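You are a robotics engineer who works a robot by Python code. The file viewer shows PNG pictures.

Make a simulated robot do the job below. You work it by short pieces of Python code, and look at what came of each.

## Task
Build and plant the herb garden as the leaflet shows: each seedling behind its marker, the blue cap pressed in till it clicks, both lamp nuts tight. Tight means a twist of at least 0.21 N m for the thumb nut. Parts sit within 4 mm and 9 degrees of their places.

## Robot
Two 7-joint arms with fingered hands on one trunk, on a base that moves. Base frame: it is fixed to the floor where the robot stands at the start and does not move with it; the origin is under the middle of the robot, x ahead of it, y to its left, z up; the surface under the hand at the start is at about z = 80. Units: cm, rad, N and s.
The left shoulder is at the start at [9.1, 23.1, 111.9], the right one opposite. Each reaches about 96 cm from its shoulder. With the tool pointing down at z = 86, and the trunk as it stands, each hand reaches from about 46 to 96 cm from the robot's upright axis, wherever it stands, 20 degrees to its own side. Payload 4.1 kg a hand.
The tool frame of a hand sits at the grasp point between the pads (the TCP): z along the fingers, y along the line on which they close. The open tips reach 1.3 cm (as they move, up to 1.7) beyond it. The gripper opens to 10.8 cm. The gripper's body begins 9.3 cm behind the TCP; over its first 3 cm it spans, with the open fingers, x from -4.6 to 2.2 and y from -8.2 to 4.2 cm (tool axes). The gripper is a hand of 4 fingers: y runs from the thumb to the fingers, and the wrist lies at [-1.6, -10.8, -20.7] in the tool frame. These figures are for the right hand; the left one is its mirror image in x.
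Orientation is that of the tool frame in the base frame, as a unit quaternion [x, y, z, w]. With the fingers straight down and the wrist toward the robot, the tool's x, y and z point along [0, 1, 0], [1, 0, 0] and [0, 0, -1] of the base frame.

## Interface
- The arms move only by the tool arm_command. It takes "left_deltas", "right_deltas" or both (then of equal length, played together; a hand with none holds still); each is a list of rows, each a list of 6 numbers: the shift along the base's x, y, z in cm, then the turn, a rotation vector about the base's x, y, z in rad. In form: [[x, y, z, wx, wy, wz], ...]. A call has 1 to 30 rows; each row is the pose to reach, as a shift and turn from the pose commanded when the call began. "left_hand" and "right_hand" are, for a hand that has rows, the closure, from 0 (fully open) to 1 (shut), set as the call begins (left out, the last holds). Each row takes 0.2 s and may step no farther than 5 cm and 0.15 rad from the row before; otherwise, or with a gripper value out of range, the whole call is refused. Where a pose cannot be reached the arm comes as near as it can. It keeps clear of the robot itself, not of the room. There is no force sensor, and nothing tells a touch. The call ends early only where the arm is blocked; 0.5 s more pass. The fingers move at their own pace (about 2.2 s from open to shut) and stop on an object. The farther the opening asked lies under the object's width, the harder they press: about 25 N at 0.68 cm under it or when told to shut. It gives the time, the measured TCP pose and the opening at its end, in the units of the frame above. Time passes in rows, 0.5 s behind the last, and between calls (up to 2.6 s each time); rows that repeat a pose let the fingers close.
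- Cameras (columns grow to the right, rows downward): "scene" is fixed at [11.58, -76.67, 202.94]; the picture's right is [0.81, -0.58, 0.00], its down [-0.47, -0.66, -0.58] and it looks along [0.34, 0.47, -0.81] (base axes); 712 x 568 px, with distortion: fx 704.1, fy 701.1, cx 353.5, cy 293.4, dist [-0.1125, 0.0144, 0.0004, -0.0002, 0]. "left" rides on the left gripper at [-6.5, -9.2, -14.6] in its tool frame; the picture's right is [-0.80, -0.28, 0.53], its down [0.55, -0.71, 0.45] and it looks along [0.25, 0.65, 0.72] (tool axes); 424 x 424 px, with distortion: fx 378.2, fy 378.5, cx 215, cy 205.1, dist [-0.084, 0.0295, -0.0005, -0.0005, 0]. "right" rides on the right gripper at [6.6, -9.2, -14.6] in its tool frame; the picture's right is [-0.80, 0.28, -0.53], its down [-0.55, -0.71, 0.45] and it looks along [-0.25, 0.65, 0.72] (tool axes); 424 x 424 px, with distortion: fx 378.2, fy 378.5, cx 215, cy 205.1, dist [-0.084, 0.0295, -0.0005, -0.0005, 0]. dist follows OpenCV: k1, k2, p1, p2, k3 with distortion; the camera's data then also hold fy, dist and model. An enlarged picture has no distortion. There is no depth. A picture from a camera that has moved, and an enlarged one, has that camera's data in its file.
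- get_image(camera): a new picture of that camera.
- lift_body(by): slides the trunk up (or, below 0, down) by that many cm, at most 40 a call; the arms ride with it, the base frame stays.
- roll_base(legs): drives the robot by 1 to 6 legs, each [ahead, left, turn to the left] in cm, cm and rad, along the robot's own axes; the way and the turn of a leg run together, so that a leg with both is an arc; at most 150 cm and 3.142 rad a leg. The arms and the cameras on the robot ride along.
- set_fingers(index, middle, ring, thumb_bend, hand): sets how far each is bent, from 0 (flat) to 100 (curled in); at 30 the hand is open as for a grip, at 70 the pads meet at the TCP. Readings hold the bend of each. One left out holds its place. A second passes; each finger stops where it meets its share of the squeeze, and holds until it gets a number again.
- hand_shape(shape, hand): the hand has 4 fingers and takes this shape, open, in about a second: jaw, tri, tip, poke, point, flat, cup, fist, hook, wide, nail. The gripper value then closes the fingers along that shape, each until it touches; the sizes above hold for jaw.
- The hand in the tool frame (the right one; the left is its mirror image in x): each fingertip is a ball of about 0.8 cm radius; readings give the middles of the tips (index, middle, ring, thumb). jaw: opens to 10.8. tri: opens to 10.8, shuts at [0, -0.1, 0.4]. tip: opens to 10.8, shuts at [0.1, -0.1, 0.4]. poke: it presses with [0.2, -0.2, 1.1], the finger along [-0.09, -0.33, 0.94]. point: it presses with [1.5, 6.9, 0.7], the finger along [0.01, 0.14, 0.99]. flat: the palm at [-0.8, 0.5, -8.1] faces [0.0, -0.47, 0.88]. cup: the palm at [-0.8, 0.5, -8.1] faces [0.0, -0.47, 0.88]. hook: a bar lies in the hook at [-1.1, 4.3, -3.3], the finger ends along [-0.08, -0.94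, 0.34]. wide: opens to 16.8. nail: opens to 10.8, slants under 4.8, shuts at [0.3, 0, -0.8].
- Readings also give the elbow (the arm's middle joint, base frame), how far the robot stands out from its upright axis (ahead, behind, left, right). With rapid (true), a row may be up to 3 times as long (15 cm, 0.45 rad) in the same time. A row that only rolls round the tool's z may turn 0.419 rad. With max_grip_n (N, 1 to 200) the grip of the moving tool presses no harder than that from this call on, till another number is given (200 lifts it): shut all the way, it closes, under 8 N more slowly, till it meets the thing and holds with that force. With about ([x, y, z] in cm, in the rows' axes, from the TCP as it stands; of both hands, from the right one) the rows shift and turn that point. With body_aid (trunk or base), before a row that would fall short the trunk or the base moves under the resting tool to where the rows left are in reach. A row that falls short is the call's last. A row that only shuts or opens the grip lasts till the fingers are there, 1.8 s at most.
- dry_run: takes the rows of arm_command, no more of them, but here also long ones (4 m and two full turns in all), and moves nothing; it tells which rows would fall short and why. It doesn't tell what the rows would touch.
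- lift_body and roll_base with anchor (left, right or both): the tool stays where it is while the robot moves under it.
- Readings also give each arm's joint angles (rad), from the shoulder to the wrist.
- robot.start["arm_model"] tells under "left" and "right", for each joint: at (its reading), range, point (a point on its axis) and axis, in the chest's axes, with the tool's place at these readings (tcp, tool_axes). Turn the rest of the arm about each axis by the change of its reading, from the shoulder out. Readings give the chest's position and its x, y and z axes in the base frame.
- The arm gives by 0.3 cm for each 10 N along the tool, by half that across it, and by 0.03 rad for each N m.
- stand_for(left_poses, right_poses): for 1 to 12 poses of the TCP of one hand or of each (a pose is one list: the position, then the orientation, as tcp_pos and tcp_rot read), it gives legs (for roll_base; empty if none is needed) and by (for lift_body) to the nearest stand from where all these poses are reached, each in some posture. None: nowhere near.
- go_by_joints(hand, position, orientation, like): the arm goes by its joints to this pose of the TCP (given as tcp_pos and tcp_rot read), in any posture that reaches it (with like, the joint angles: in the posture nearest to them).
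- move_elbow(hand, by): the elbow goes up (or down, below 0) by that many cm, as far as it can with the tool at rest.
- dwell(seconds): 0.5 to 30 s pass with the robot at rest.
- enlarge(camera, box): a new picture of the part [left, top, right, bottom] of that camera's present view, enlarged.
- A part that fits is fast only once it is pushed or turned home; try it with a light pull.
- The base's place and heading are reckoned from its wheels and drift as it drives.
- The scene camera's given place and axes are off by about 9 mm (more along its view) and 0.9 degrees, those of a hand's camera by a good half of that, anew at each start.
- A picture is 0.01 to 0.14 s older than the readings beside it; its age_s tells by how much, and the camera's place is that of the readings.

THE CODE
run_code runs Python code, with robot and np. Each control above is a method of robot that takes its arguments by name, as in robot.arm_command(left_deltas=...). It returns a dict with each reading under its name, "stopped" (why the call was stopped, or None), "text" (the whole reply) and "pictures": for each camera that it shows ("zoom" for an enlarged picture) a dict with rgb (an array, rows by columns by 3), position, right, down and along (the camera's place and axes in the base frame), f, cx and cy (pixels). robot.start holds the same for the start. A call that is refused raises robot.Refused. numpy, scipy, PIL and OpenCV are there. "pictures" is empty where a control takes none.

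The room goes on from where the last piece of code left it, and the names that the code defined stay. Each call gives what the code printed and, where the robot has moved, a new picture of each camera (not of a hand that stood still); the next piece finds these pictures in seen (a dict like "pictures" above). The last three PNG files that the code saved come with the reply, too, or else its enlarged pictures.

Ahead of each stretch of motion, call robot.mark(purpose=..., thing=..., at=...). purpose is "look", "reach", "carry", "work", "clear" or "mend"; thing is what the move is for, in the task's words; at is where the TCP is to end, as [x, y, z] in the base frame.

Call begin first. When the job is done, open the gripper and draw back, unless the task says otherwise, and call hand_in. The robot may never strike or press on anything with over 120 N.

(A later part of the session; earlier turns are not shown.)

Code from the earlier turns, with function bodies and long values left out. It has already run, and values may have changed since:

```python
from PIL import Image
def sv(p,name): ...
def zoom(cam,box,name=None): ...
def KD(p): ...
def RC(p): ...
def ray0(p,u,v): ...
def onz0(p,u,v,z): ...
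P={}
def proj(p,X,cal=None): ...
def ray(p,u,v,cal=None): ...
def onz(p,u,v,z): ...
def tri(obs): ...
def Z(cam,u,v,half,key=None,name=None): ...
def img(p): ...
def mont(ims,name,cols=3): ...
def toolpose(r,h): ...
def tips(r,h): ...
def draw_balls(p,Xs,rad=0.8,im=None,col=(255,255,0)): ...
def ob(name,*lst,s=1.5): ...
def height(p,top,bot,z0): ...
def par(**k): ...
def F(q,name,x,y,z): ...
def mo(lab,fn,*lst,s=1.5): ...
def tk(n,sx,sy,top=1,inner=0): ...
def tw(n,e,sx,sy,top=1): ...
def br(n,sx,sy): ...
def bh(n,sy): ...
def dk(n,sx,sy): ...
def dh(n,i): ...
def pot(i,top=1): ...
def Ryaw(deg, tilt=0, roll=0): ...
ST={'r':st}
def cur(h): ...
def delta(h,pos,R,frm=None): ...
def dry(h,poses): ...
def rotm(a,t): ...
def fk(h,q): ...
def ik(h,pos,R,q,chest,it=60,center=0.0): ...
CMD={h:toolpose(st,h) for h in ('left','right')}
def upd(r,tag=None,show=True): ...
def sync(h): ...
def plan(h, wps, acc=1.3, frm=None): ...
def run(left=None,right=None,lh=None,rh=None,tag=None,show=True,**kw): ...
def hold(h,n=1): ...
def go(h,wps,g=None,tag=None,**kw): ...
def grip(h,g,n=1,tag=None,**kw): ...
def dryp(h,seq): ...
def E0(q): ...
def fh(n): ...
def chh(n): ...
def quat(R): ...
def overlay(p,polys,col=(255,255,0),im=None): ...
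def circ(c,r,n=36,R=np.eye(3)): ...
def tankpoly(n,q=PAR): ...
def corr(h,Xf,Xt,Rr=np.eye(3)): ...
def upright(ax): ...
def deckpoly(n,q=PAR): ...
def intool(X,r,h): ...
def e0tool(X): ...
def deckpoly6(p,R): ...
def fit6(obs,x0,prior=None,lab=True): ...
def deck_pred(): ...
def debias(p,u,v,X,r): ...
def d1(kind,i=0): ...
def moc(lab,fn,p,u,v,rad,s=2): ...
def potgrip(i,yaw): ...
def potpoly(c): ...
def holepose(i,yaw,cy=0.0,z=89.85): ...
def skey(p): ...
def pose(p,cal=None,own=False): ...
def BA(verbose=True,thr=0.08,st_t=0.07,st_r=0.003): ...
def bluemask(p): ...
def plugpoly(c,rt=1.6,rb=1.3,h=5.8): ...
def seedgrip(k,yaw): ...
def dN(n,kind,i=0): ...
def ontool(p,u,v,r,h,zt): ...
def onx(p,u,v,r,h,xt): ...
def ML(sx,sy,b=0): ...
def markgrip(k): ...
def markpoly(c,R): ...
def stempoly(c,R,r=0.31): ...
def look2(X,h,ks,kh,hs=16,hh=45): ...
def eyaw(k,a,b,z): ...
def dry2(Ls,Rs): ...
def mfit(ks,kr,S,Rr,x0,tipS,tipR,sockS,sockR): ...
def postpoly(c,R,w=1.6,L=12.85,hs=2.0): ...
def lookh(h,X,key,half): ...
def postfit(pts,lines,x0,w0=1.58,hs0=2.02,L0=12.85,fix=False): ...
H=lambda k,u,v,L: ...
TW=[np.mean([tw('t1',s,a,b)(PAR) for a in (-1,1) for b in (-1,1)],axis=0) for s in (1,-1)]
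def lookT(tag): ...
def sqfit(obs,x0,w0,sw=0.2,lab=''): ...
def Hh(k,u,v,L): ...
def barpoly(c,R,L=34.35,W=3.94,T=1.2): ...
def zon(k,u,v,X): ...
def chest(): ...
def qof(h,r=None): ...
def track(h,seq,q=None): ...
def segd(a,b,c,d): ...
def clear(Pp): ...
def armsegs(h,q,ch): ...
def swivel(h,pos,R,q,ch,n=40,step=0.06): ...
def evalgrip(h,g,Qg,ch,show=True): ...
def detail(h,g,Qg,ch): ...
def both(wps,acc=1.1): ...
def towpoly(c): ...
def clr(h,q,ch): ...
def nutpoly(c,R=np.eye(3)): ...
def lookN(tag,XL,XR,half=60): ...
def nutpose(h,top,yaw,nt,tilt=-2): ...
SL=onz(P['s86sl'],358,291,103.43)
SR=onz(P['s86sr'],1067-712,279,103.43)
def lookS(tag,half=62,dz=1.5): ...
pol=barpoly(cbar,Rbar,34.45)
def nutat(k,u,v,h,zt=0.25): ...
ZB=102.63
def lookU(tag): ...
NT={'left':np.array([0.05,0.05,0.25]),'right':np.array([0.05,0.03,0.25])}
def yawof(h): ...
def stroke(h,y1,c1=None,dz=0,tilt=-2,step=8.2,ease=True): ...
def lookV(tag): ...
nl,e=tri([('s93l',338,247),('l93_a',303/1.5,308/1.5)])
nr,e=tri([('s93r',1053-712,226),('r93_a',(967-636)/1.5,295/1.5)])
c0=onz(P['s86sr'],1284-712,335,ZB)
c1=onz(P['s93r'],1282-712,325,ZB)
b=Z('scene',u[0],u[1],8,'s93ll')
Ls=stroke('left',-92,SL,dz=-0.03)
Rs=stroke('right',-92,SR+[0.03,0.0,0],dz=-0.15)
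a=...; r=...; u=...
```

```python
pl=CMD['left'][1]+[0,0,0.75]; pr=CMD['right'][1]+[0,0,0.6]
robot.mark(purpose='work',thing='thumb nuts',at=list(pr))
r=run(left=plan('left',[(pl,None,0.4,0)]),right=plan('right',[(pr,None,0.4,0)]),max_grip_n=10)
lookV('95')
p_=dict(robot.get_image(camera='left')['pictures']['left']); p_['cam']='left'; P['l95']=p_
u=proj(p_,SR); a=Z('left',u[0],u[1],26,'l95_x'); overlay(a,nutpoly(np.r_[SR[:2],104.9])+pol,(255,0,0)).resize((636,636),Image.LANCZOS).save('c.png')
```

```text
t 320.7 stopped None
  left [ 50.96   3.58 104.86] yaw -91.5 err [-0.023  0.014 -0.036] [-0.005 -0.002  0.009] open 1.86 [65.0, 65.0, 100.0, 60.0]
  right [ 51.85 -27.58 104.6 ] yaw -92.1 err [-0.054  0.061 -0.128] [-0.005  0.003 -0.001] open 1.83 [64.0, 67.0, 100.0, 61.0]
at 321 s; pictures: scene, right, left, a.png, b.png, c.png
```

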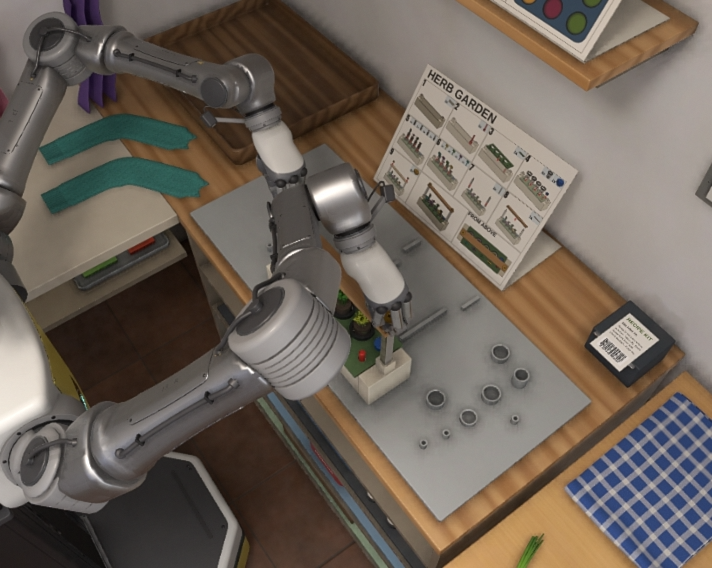

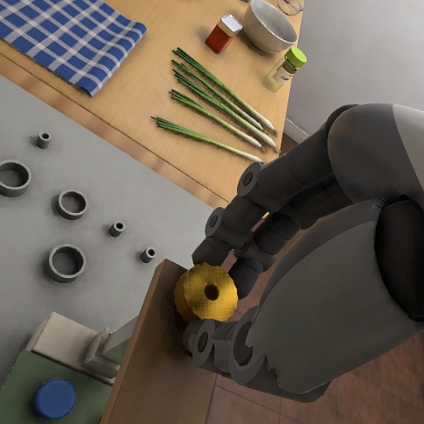

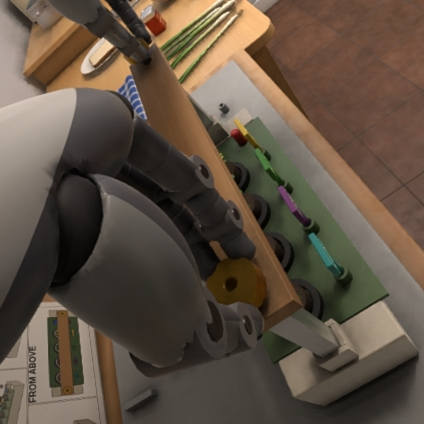

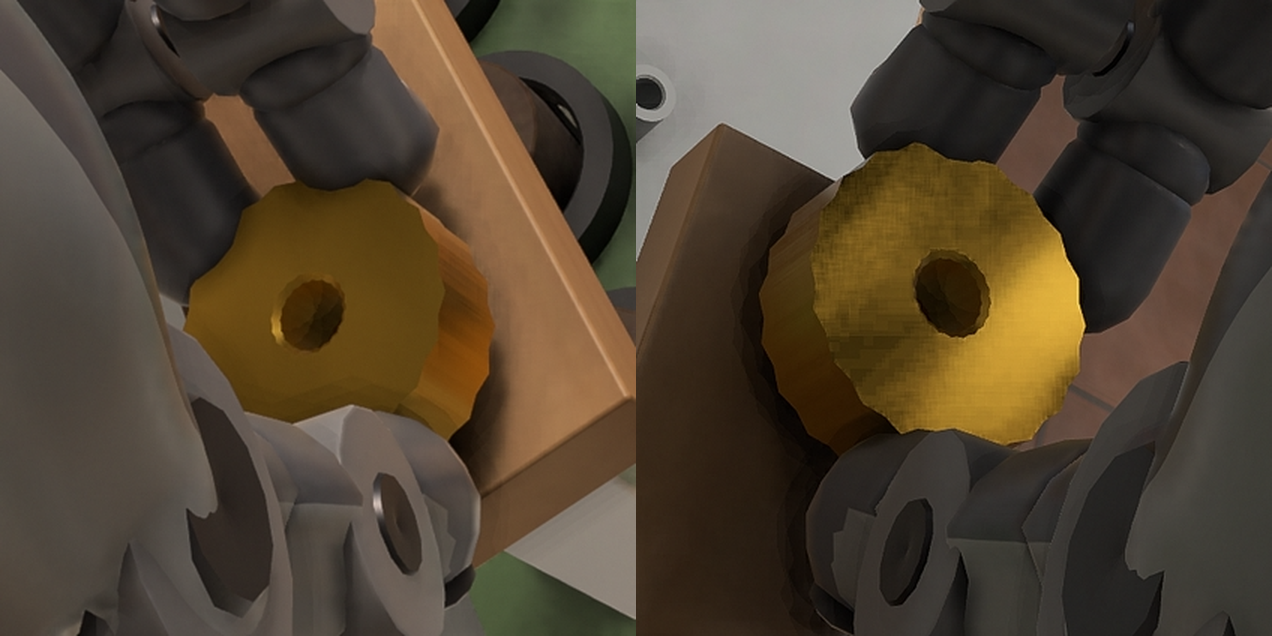

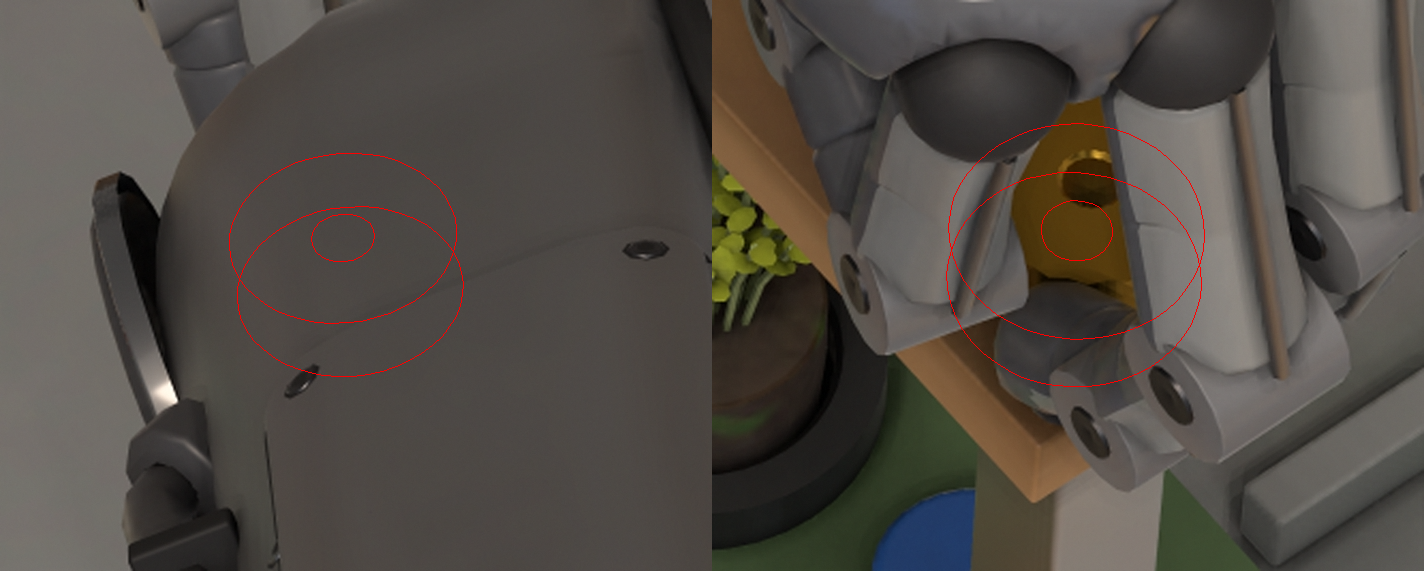

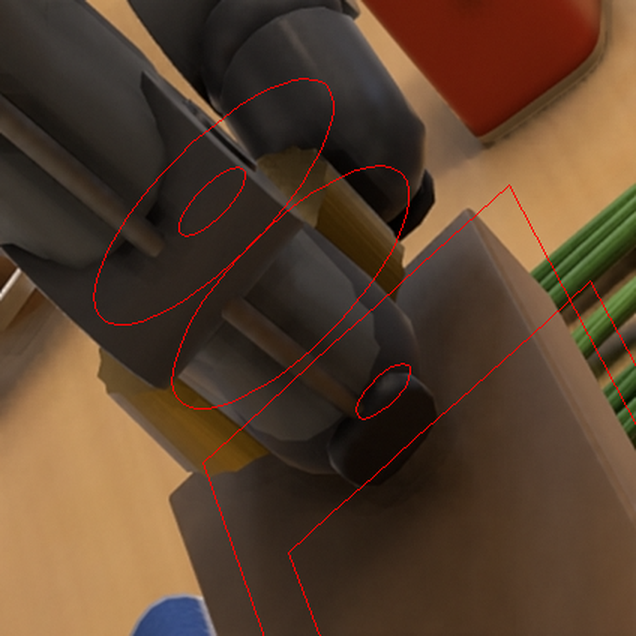

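```python
pl=CMD['left'][1].copy(); pr=CMD['right'][1].copy(); pl[2]=104.35; pr[2]=104.25; pr[:2]+=[-0.25,-0.1]
robot.mark(purpose='work',thing='thumb nuts',at=list(pr))
r=run(left=plan('left',[(pl,None,0.3,0)]),right=plan('right',[(pr,None,0.3,0)]),max_grip_n=10)
NT={'left':np.array([-0.05,-0.15,0.0]),'right':np.array([0.1,-0.15,0.0])}
Ls=hold('left',2)+stroke('left',-2,SL,dz=0.15); Rs=hold('right',2)+stroke('right',-2,SR,dz=0.2)
r=run(left=Ls,right=Rs,lh=0.6,rh=0.6,max_grip_n=10)
lookV('96')
```

```text
t 321.6 stopped None
  left [ 50.9    3.57 104.47] yaw -91.5 err [-0.083  0.004  0.12 ] [-0.005 -0.002  0.009] open 1.87 [65.0, 65.0, 100.0, 60.0]
  right [ 51.48 -27.67 104.19] yaw -92.1 err [-0.174  0.071 -0.06 ] [-0.005  0.003 -0.001] open 1.9 [64.0, 67.0, 100.0, 61.0]
t 326.4 stopped None
  left [ 51.16   3.47 104.59] yaw -1.9 err [-0.022 -0.08   0.09 ] [0.002 0.002 0.001] open 4.26 [54.0, 54.0, 95.0, 54.0]
  right [ 51.85 -27.82 104.29] yaw -1.9 err [-0.219 -0.034 -0.16 ] [-0.005 -0.007  0.001] open 4.41 [54.0, 54.0, 95.0, 53.0]
at 326 s; pictures: scene, right, left, a.png, b.png
```

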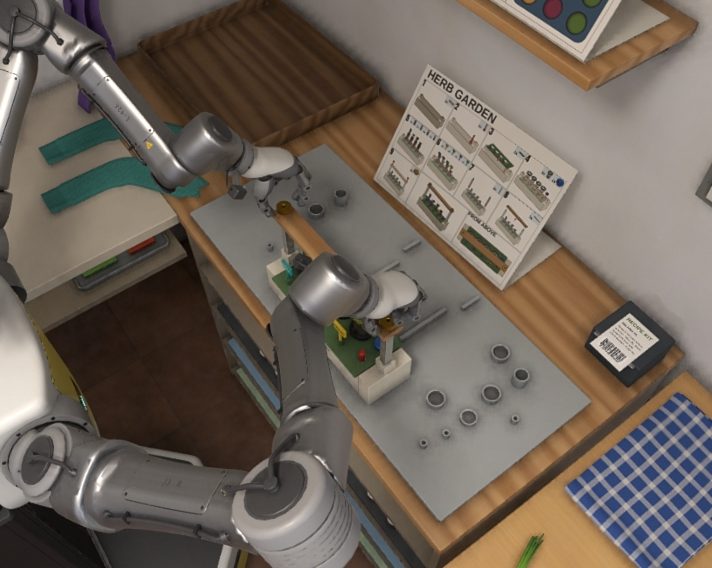

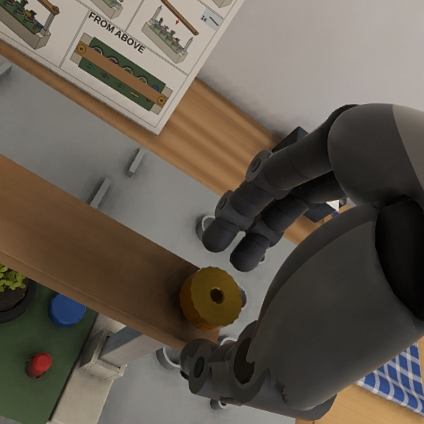

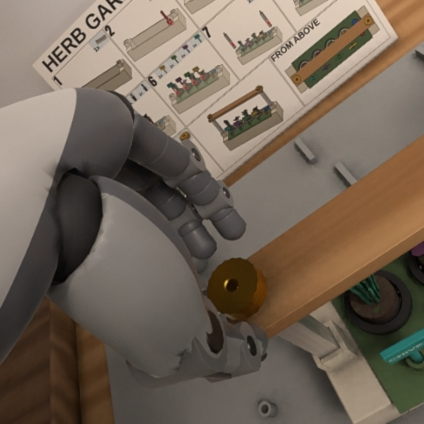

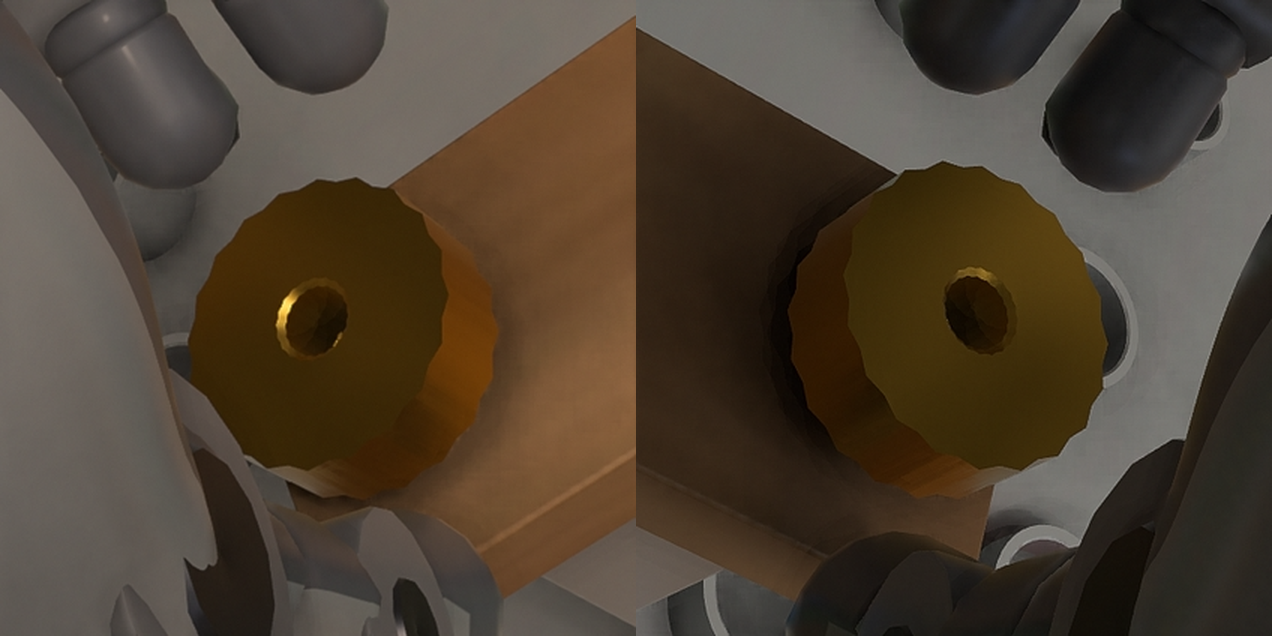

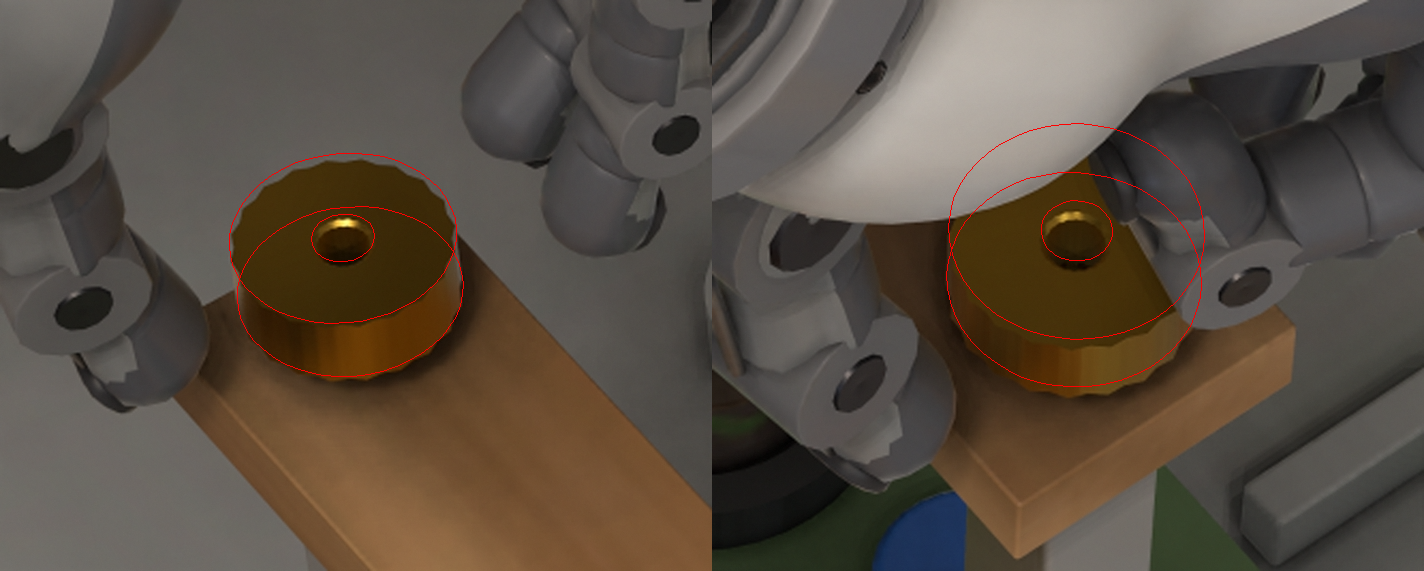

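```python
YL=(85,-135); YR=(130,-90); TILT=-2
def strokes(yl,yr,zl,zr,step):
    n=int(np.ceil(max(abs(yl-yawof('left')),abs(yr-yawof('right')))/step))+1; w=np.ones(n); w[0]=w[-1]=0.5; t=np.cumsum(w)/w.sum(); out=[]
    for h,y1,z,C in (('left',yl,zl,SL),('right',yr,zr,SR)):
        y0=yawof(h); R0_,p0=CMD[h]; c0=p0+R0_@NT[h]; c1=np.r_[C[:2],z]
        out.append([nutpose(h,c0+s*(c1-c0),y0+s*(y1-y0),NT[h],TILT) for s in t])
    return out
Ls,Rs=strokes(YL[0],YR[0],104.4,104.35,8.2)
ok=dry2(Ls,Rs)
ys=np.linspace(0,1,9)[1:]
ok=ok and dry2(Ls[::2]+[Ls[-1]]+[nutpose('left',np.r_[SL[:2],104.3],85-220*s,NT['left']) for s in ys],Rs[::2]+[Rs[-1]]+[nutpose('right',np.r_[SR[:2],104.3],130-220*s,NT['right']) for s in ys])
def nutpic(tag): return [Z(h,u,v,42,h[0]+tag+'_n') for h,u,v in (('left',232,284),('right',212,296))]
if ok:
    robot.mark(purpose='work',thing='thumb nuts',at=list(Rs[-1][0]))
    r=run(left=Ls,right=Rs,max_grip_n=10); A=nutpic('97')
    r=run(left=hold('left'),right=hold('right'),lh=1,rh=1,max_grip_n=10); B=nutpic('98')
    for h in ('left','right'): print(np.round(r[h+'_fingertips'],2).tolist())
    mont(A+B,'a.png',2)
```

```text
every row is in reach
every row is in reach
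t 331.1 stopped None
  left [ 51.     3.67 104.51] yaw 85.2 err [0.006 0.011 0.105] [-0.003  0.004  0.003] open 4.26 [54.0, 54.0, 95.0, 54.0]
  right [ 51.81 -27.4  104.29] yaw 130.0 err [-0.093  0.102 -0.065] [0.007 0.007 0.   ] open 4.41 [54.0, 54.0, 95.0, 53.0]
t 332.8 stopped None
  left [ 51.     3.66 104.49] yaw 85.2 err [0.006 0.001 0.085] [-0.003  0.004  0.003] open 1.94 [64.0, 64.0, 98.0, 61.0]
  right [ 51.81 -27.42 104.3 ] yaw 130.0 err [-0.093  0.082 -0.055] [0.007 0.007 0.   ] open 1.96 [63.0, 65.0, 97.0, 61.0]
[[-0.99, 1.44, 0.51], [0.99, 1.53, 0.38], [2.68, -0.79, -6.4], [0.05, -1.99, 0.32]]
[[0.87, 1.69, 0.41], [-0.85, 1.49, 0.45], [-2.74, -0.82, -6.2], [-0.1, -2.09, 0.26]]
at 333 s; pictures: scene, right, left, a.png
```

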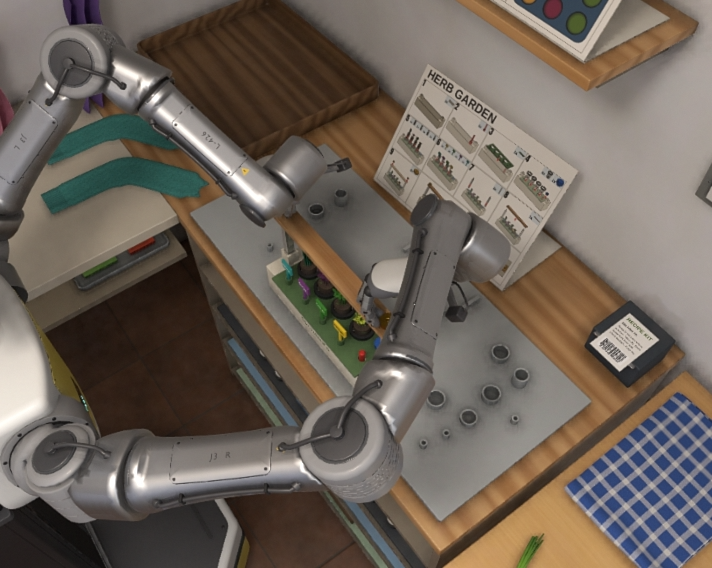

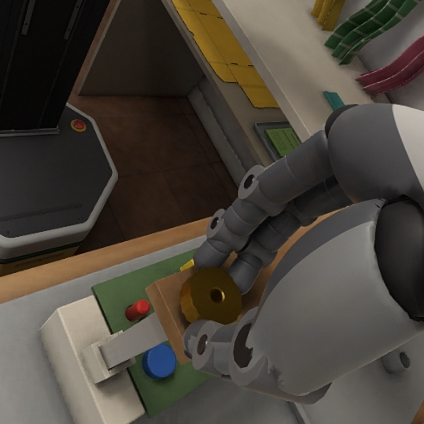

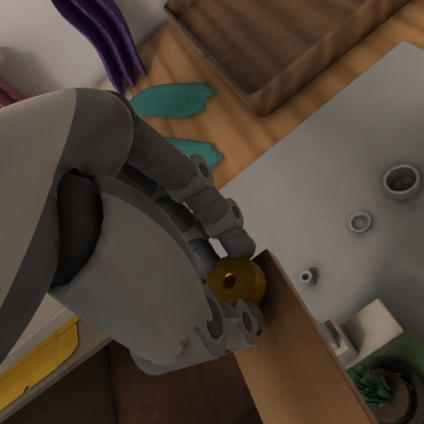

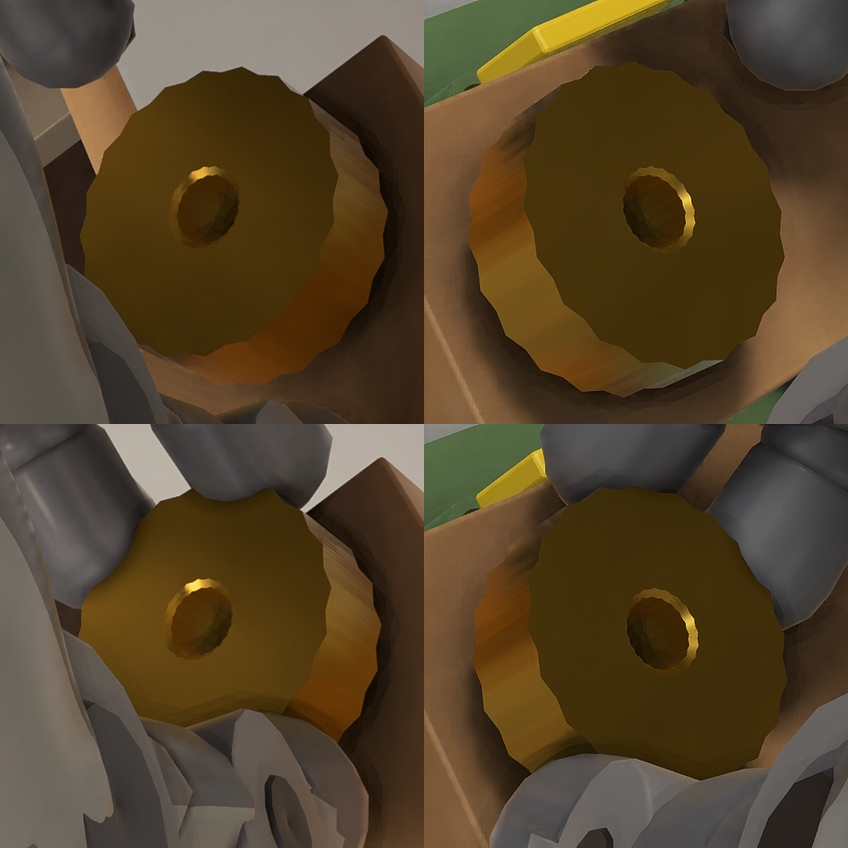

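```python
Ls,Rs=strokes(YL[1],YR[1],104.25,104.25,8.3)
robot.mark(purpose='work',thing='thumb nuts',at=list(Rs[-1][0]))
r=run(left=Ls,right=Rs,max_grip_n=10); C_=nutpic('99')
for h in ('left','right'): print(np.round(r[h+'_fingertips'],2).tolist(),r[h+'_elbow'],np.round(qof(h),2).tolist())
mont(B+C_,'c.png',2)
```

```text
t 339.7 stopped None
  left [ 50.92   3.48 104.34] yaw -134.7 err [-0.04   0.116  0.085] [0.001 0.001 0.006] open 1.98 [64.0, 64.0, 100.0, 61.0]
  right [ 51.76 -27.76 104.2 ] yaw -89.9 err [-0.063  0.071 -0.055] [-0.007  0.004  0.002] open 2.04 [64.0, 65.0, 100.0, 60.0]
[[-1.02, 1.49, 0.44], [0.93, 1.52, 0.45], [2.7, -0.34, -7.09], [0.05, -1.99, 0.32]] [33.63, 32.38, 124.04] [1.72, 0.83, -1.29, 1.4, 2.49, -1.57, -1.36]
[[1.0, 1.61, 0.44], [-0.87, 1.49, 0.4], [-2.8, -0.48, -7.19], [-0.1, -2.09, 0.26]] [27.71, -39.29, 137.35] [2.2, 0.87, -2.03, 1.88, 1.88, -1.69, 2.72]
at 340 s; pictures: scene, right, left, c.png
```

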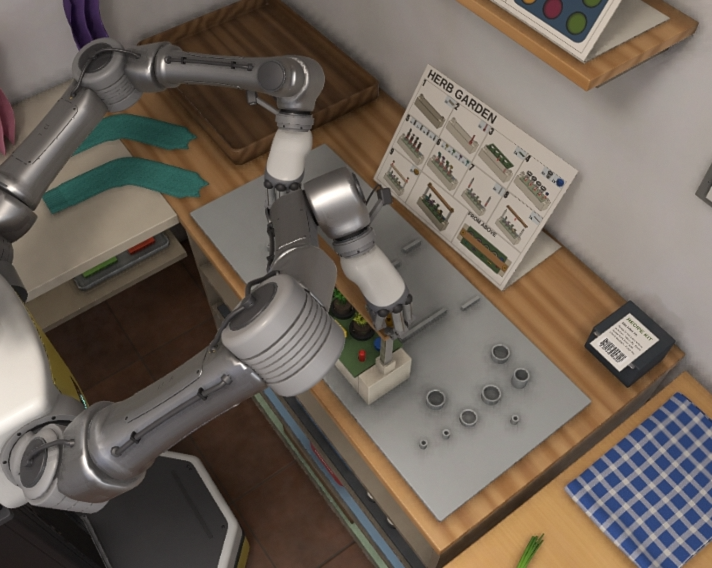

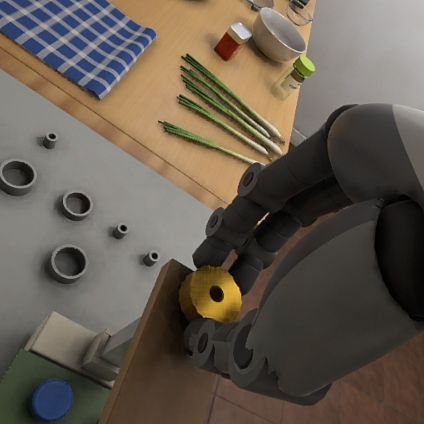

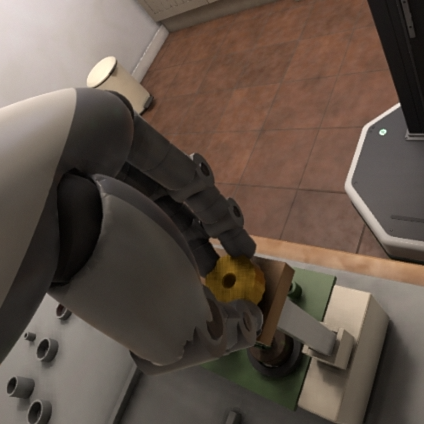

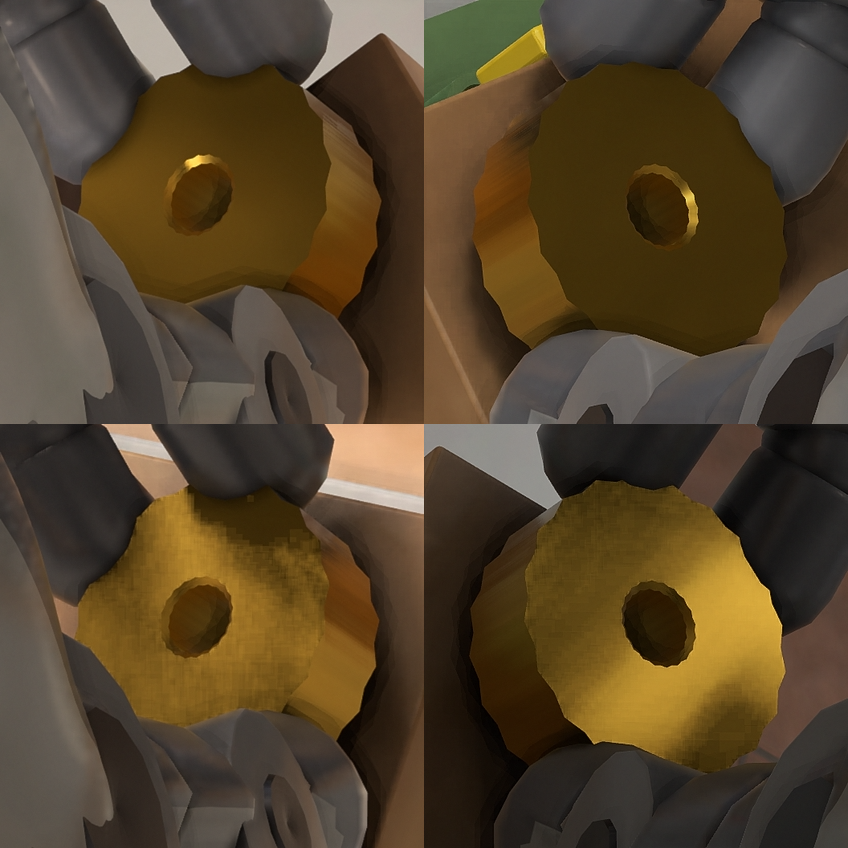

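```python
def back(yl,yr,zl,zr,first=True):
    for step in (15,8.3):
        Ls,Rs=strokes(yl,yr,zl,zr,step)
        if first: Ls=hold('left')+Ls; Rs=hold('right')+Rs
        try: return run(left=Ls,right=Rs,lh=0.6,rh=0.6,max_grip_n=10),step
        except robot.Refused as e: print('refused',step,str(e)[:200])
robot.mark(purpose='work',thing='thumb nuts',at=list(CMD['right'][1]))
r,st=back(-30,15,104.35,104.35); print(st)
lookV('100')
u=proj(P['s100'],TW[1]+[0,0,0.4]); a=Z('scene',u[0],u[1],11,'s100t'); mont([P['s75r'],a],'c.png',2)
```

```text
t 343.1 stopped None
  left [ 51.35   3.55 104.45] yaw -30.0 err [0.165 0.076 0.095] [0.002 0.005 0.   ] open 4.42 [54.0, 54.0, 95.0, 53.0]
  right [ 51.96 -27.7  104.29] yaw 15.0 err [-0.133  0.039 -0.065] [-0.    -0.011 -0.001] open 4.41 [54.0, 54.0, 95.0, 54.0]
15
at 343 s; pictures: scene, right, left, a.png, b.png, c.png
```

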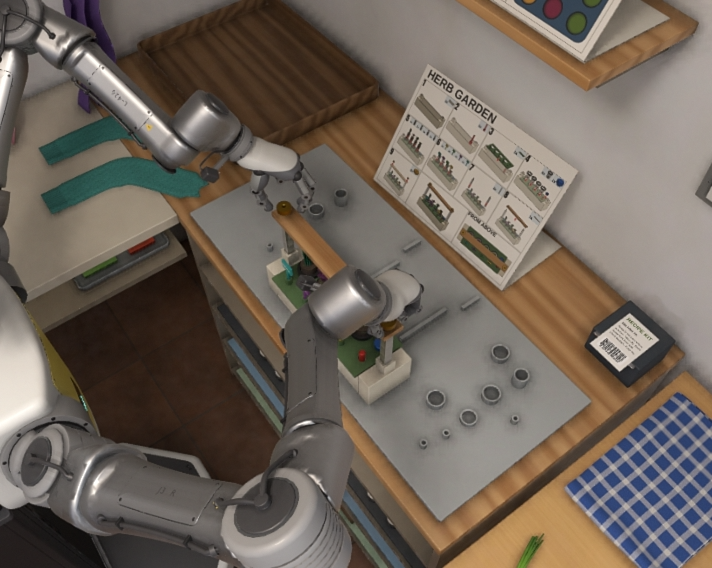

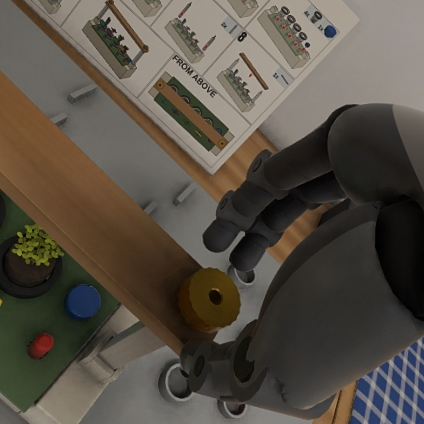

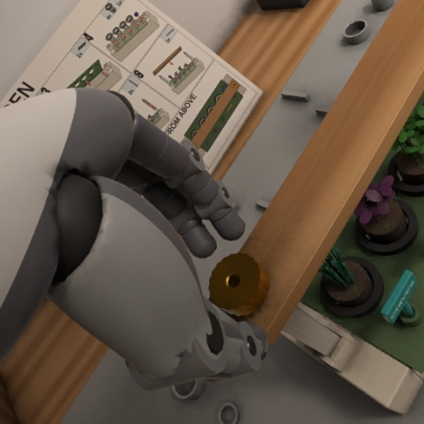

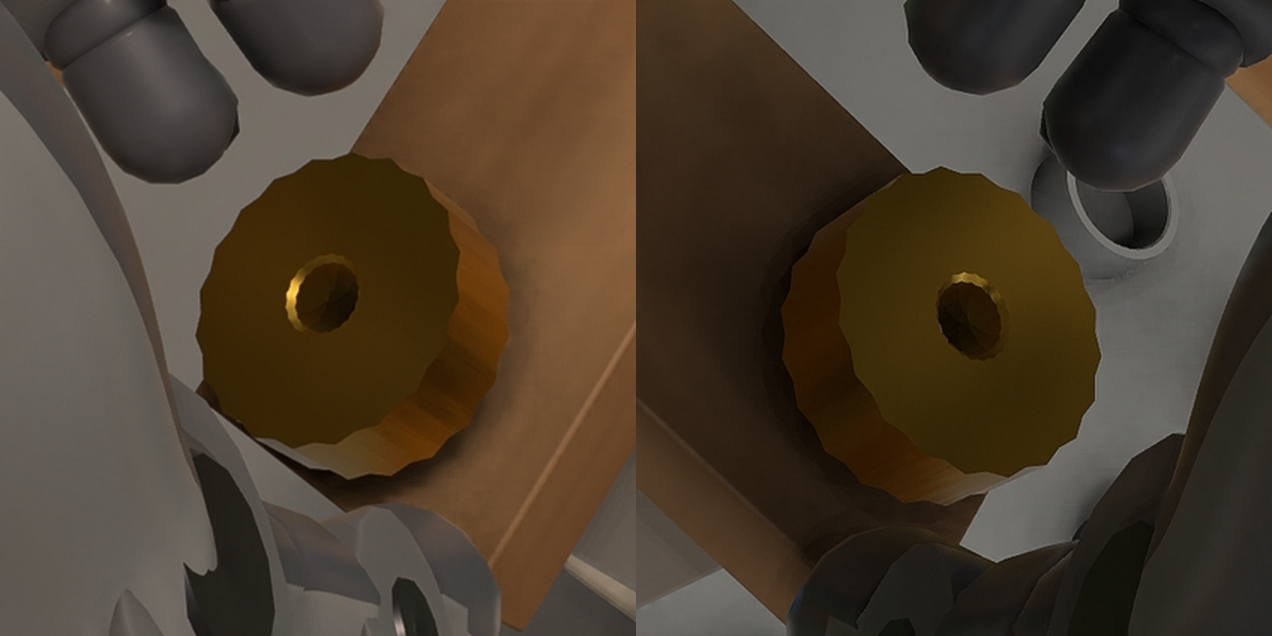

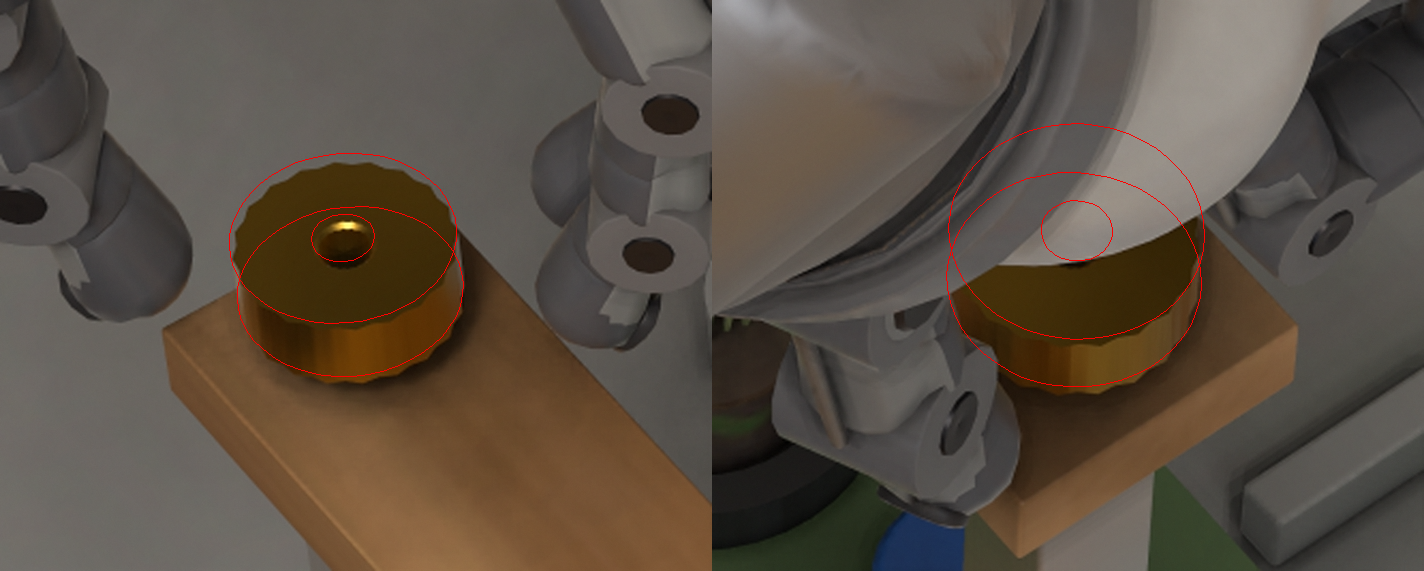

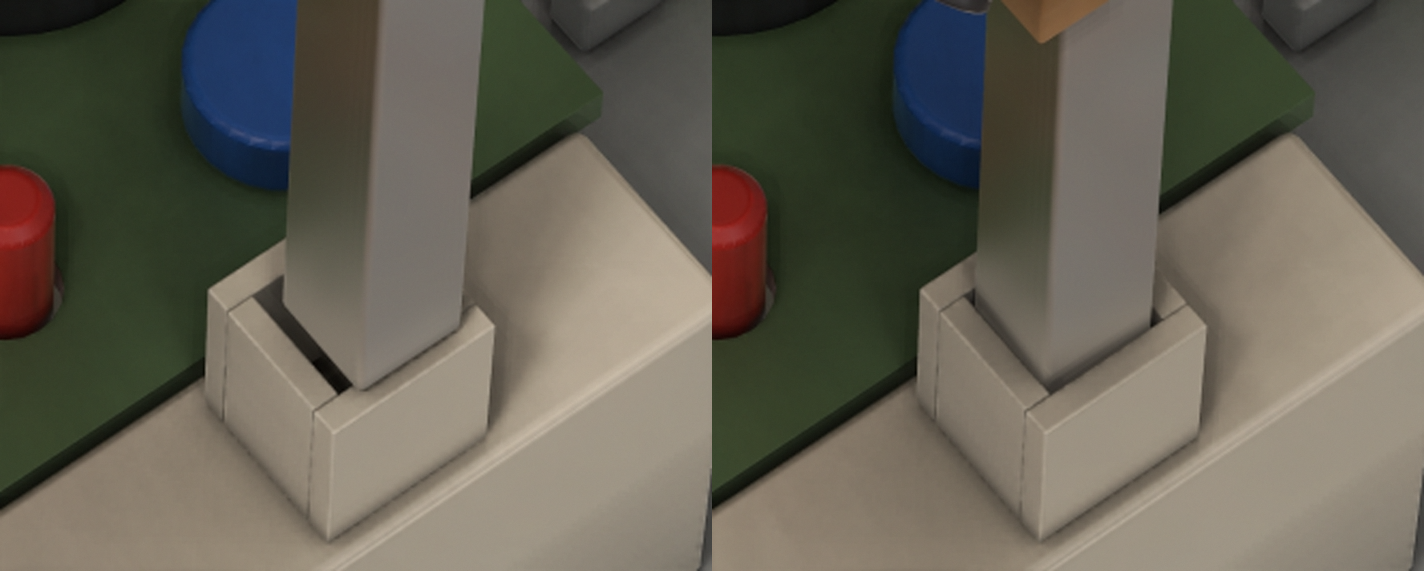

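```python
top={'left':104.32,'right':104.22}; NS=[2]
def zc(h): return max(104.06,top[h]-0.02) if h=='left' else max(104.04,top[h]+0.06)
def cycle(first=True,force=10,step=10,yl=None,yr=None):
    robot.mark(purpose='work',thing='thumb nuts',at=list(np.r_[SR[:2],zc('right')]))
    Ls,Rs=strokes(YL[0],YR[0],zc('left'),zc('right'),15)
    lift=0.15*np.sin(np.linspace(0,np.pi,len(Ls)+1)[1:])**0.5
    Ls=[(p+[0,0,d],R) for (p,R),d in zip(Ls,lift)]; Rs=[(p+[0,0,d],R) for (p,R),d in zip(Rs,lift)]
    if first: Ls=hold('left')+Ls; Rs=hold('right')+Rs
    r=run(left=Ls,right=Rs,lh=0.6,rh=0.6,max_grip_n=force,show=False)
    if r['stopped'] or 'short' in r['text']: return None
    r=run(left=hold('left'),right=hold('right'),lh=1,rh=1,max_grip_n=force,show=False); NS[0]+=1
    A=nutpic('k%da'%NS[0]); o0=(r['left_opening'],r['right_opening'])
    if min(o0)<1.5 or max(o0)>2.7: print('odd grip',o0); return None
    for h in top: top[h]-=0.061
    Ls,Rs=strokes(YL[1] if yl is None else yl,YR[1] if yr is None else yr,zc('left'),zc('right'),step)
    r=run(left=Ls,right=Rs,max_grip_n=force); B=nutpic('k%db'%NS[0])
    print(NS[0],o0,[np.round(np.array(r[h+'_fingertips'])[[0,1,3],:2],2).tolist() for h in ('left','right')],r['left_elbow'],r['right_elbow'])
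    if r['stopped'] or 'short' in r['text']: return None
    return [A[0],B[0],A[1],B[1]]
ims=[]
for i in range(3):
    o=cycle(first=i>0)
    if o is None: break
    ims+=[img(x).resize((350,350),Image.LANCZOS) for x in o]
mont(ims,'a.png',4)
```

```text
t 352.5 stopped None
  left [ 50.98   3.54 104.22] yaw -134.7 err [ 0.02   0.176 -0.024] [-0.002  0.004  0.006] open 1.99 [65.0, 65.0, 100.0, 59.0]
  right [ 51.77 -27.77 104.29] yaw -90.0 err [-0.053  0.061  0.066] [-0.005 -0.002  0.   ] open 1.94 [63.0, 65.0, 100.0, 62.0]
3 (2.23, 2.13) [[[-0.96, 1.34], [0.9, 1.32], [0.1, -2.23]], [[0.89, 1.68], [-0.9, 1.49], [-0.12, -2.07]]] [33.53, 32.54, 124.3] [27.0, -38.41, 138.42]
t 366.1 stopped None
  left [ 51.19   3.38 104.25] yaw -134.9 err [0.23  0.016 0.067] [0.    0.005 0.001] open 1.86 [63.0, 63.0, 100.0, 63.0]
  right [ 51.72 -27.83 104.09] yaw -90.0 err [-0.103  0.001 -0.073] [-0.003 -0.    -0.   ] open 1.7 [62.0, 63.0, 100.0, 64.0]
4 (1.84, 1.85) [[[-0.92, 1.63], [0.88, 1.88], [0.09, -1.76]], [[1.01, 1.84], [-1.03, 1.74], [-0.14, -1.76]]] [33.83, 32.52, 124.12] [27.29, -38.61, 138.33]
t 378.7 stopped None
  left [ 51.16   3.41 104.3 ] yaw -134.8 err [0.2   0.046 0.178] [-0.011 -0.006  0.003] open 1.76 [64.0, 64.0, 100.0, 62.0]
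  right [ 51.53 -27.61 104.12] yaw -90.2 err [-0.293  0.221  0.018] [-0.007 -0.002 -0.004] open 0.76 [71.0, 72.0, 100.0, 66.0]
5 (1.89, 1.91) [[[-1.06, 1.51], [0.97, 1.53], [0.18, -1.98]], [[0.93, 0.69], [-1.02, 0.3], [0.17, -0.76]]] [33.94, 32.75, 123.91] [26.83, -38.03, 138.6]
at 379 s; pictures: scene, right, left, a.png
```

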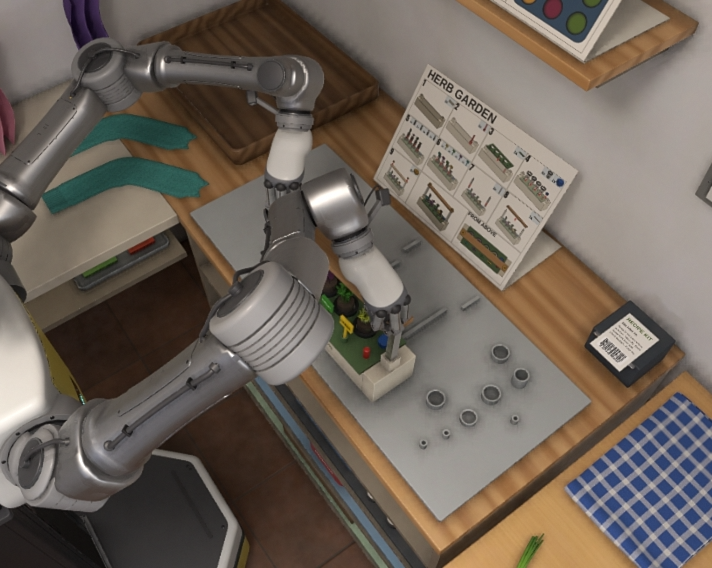

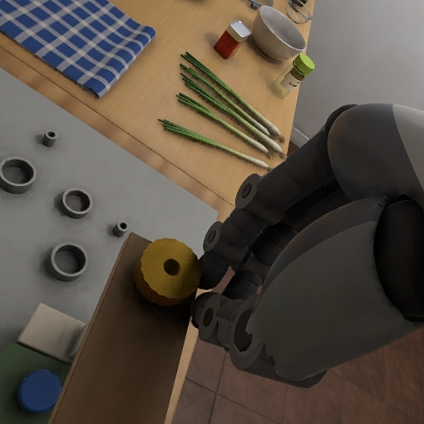

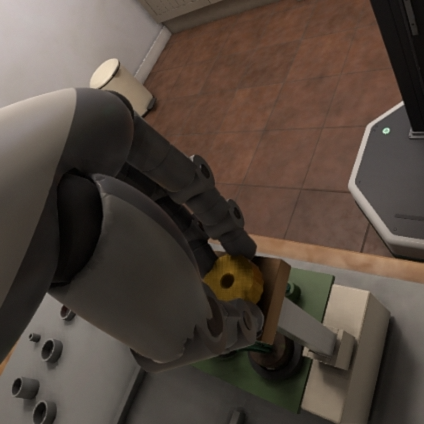

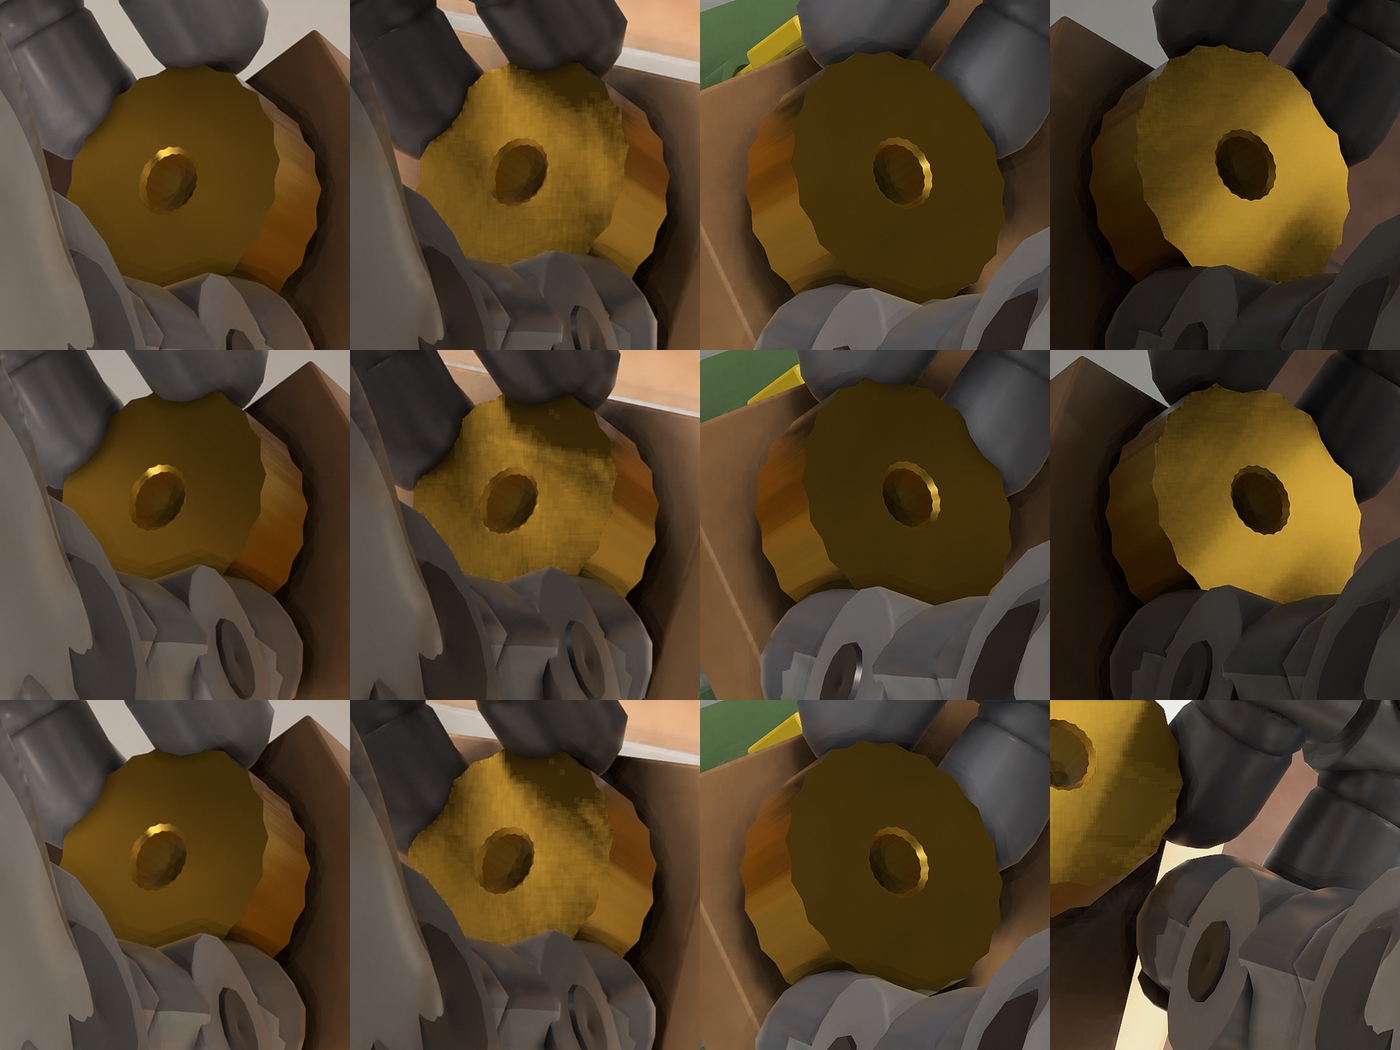

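```python
ps=dict(robot.get_image(camera='scene')['pictures']['scene']); ps['cam']='scene'; P['s101']=ps
u=proj(ps,TW[1]+[0,2,2]); a=Z('scene',u[0],u[1],55,'s101a'); overlay(a,towpoly(TW[1])+[SR],(255,0,0)).save('a.png')
b=Z('right',170,290,110,'r101a'); img(b).resize((848,848),Image.LANCZOS).save('b.png')
c_=Z('left',290,320,100,'l101a'); overlay(c_,towpoly(TW[0]),(255,0,0)).resize((848,848),Image.LANCZOS).save('c.png')
print(ST['r']['text'][:900])
```

```text
time: 378.7
left_tcp_pos: [51.16, 3.41, 104.3]
left_tcp_rot: [0.924, -0.381, -0.002, 0.02]
left_opening: 1.76
left_shape: tri
left_bend: [64.0, 64.0, 100.0, 62.0]
left_fingertips: [[-1.06, 1.51, 0.48], [0.97, 1.53, 0.47], [2.71, -0.32, -7.04], [0.18, -1.98, 0.31]]
left_joint angles: [1.716, 0.827, -1.288, 1.396, 2.494, -1.56, -1.37]
left_elbow: [33.94, 32.75, 123.91]
right_tcp_pos: [51.53, -27.61, 104.12]
right_tcp_rot: [1.0, -0.002, 0.001, 0.021]
right_opening: 0.76
right_shape: tri
right_bend: [71.0, 72.0, 100.0, 66.0]
right_fingertips: [[0.93, 0.69, 0.25], [-1.02, 0.3, 0.23], [-2.81, -0.57, -7.09], [0.17, -0.76, 0.06]]
right_joint angles: [2.239, 0.838, -2.103, 1.888, 1.913, -1.635, 2.716]
right_elbow: [26.83, -38.03, 138.6]
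left joints allow a turn about the tool's z of: [1.745, -1.571]
right joints allow a turn about the tool's z of: [0.873, -5.585]
trunk travel left (down, up): [-6
at 379 s; pictures: a.png, b.png, c.png
```

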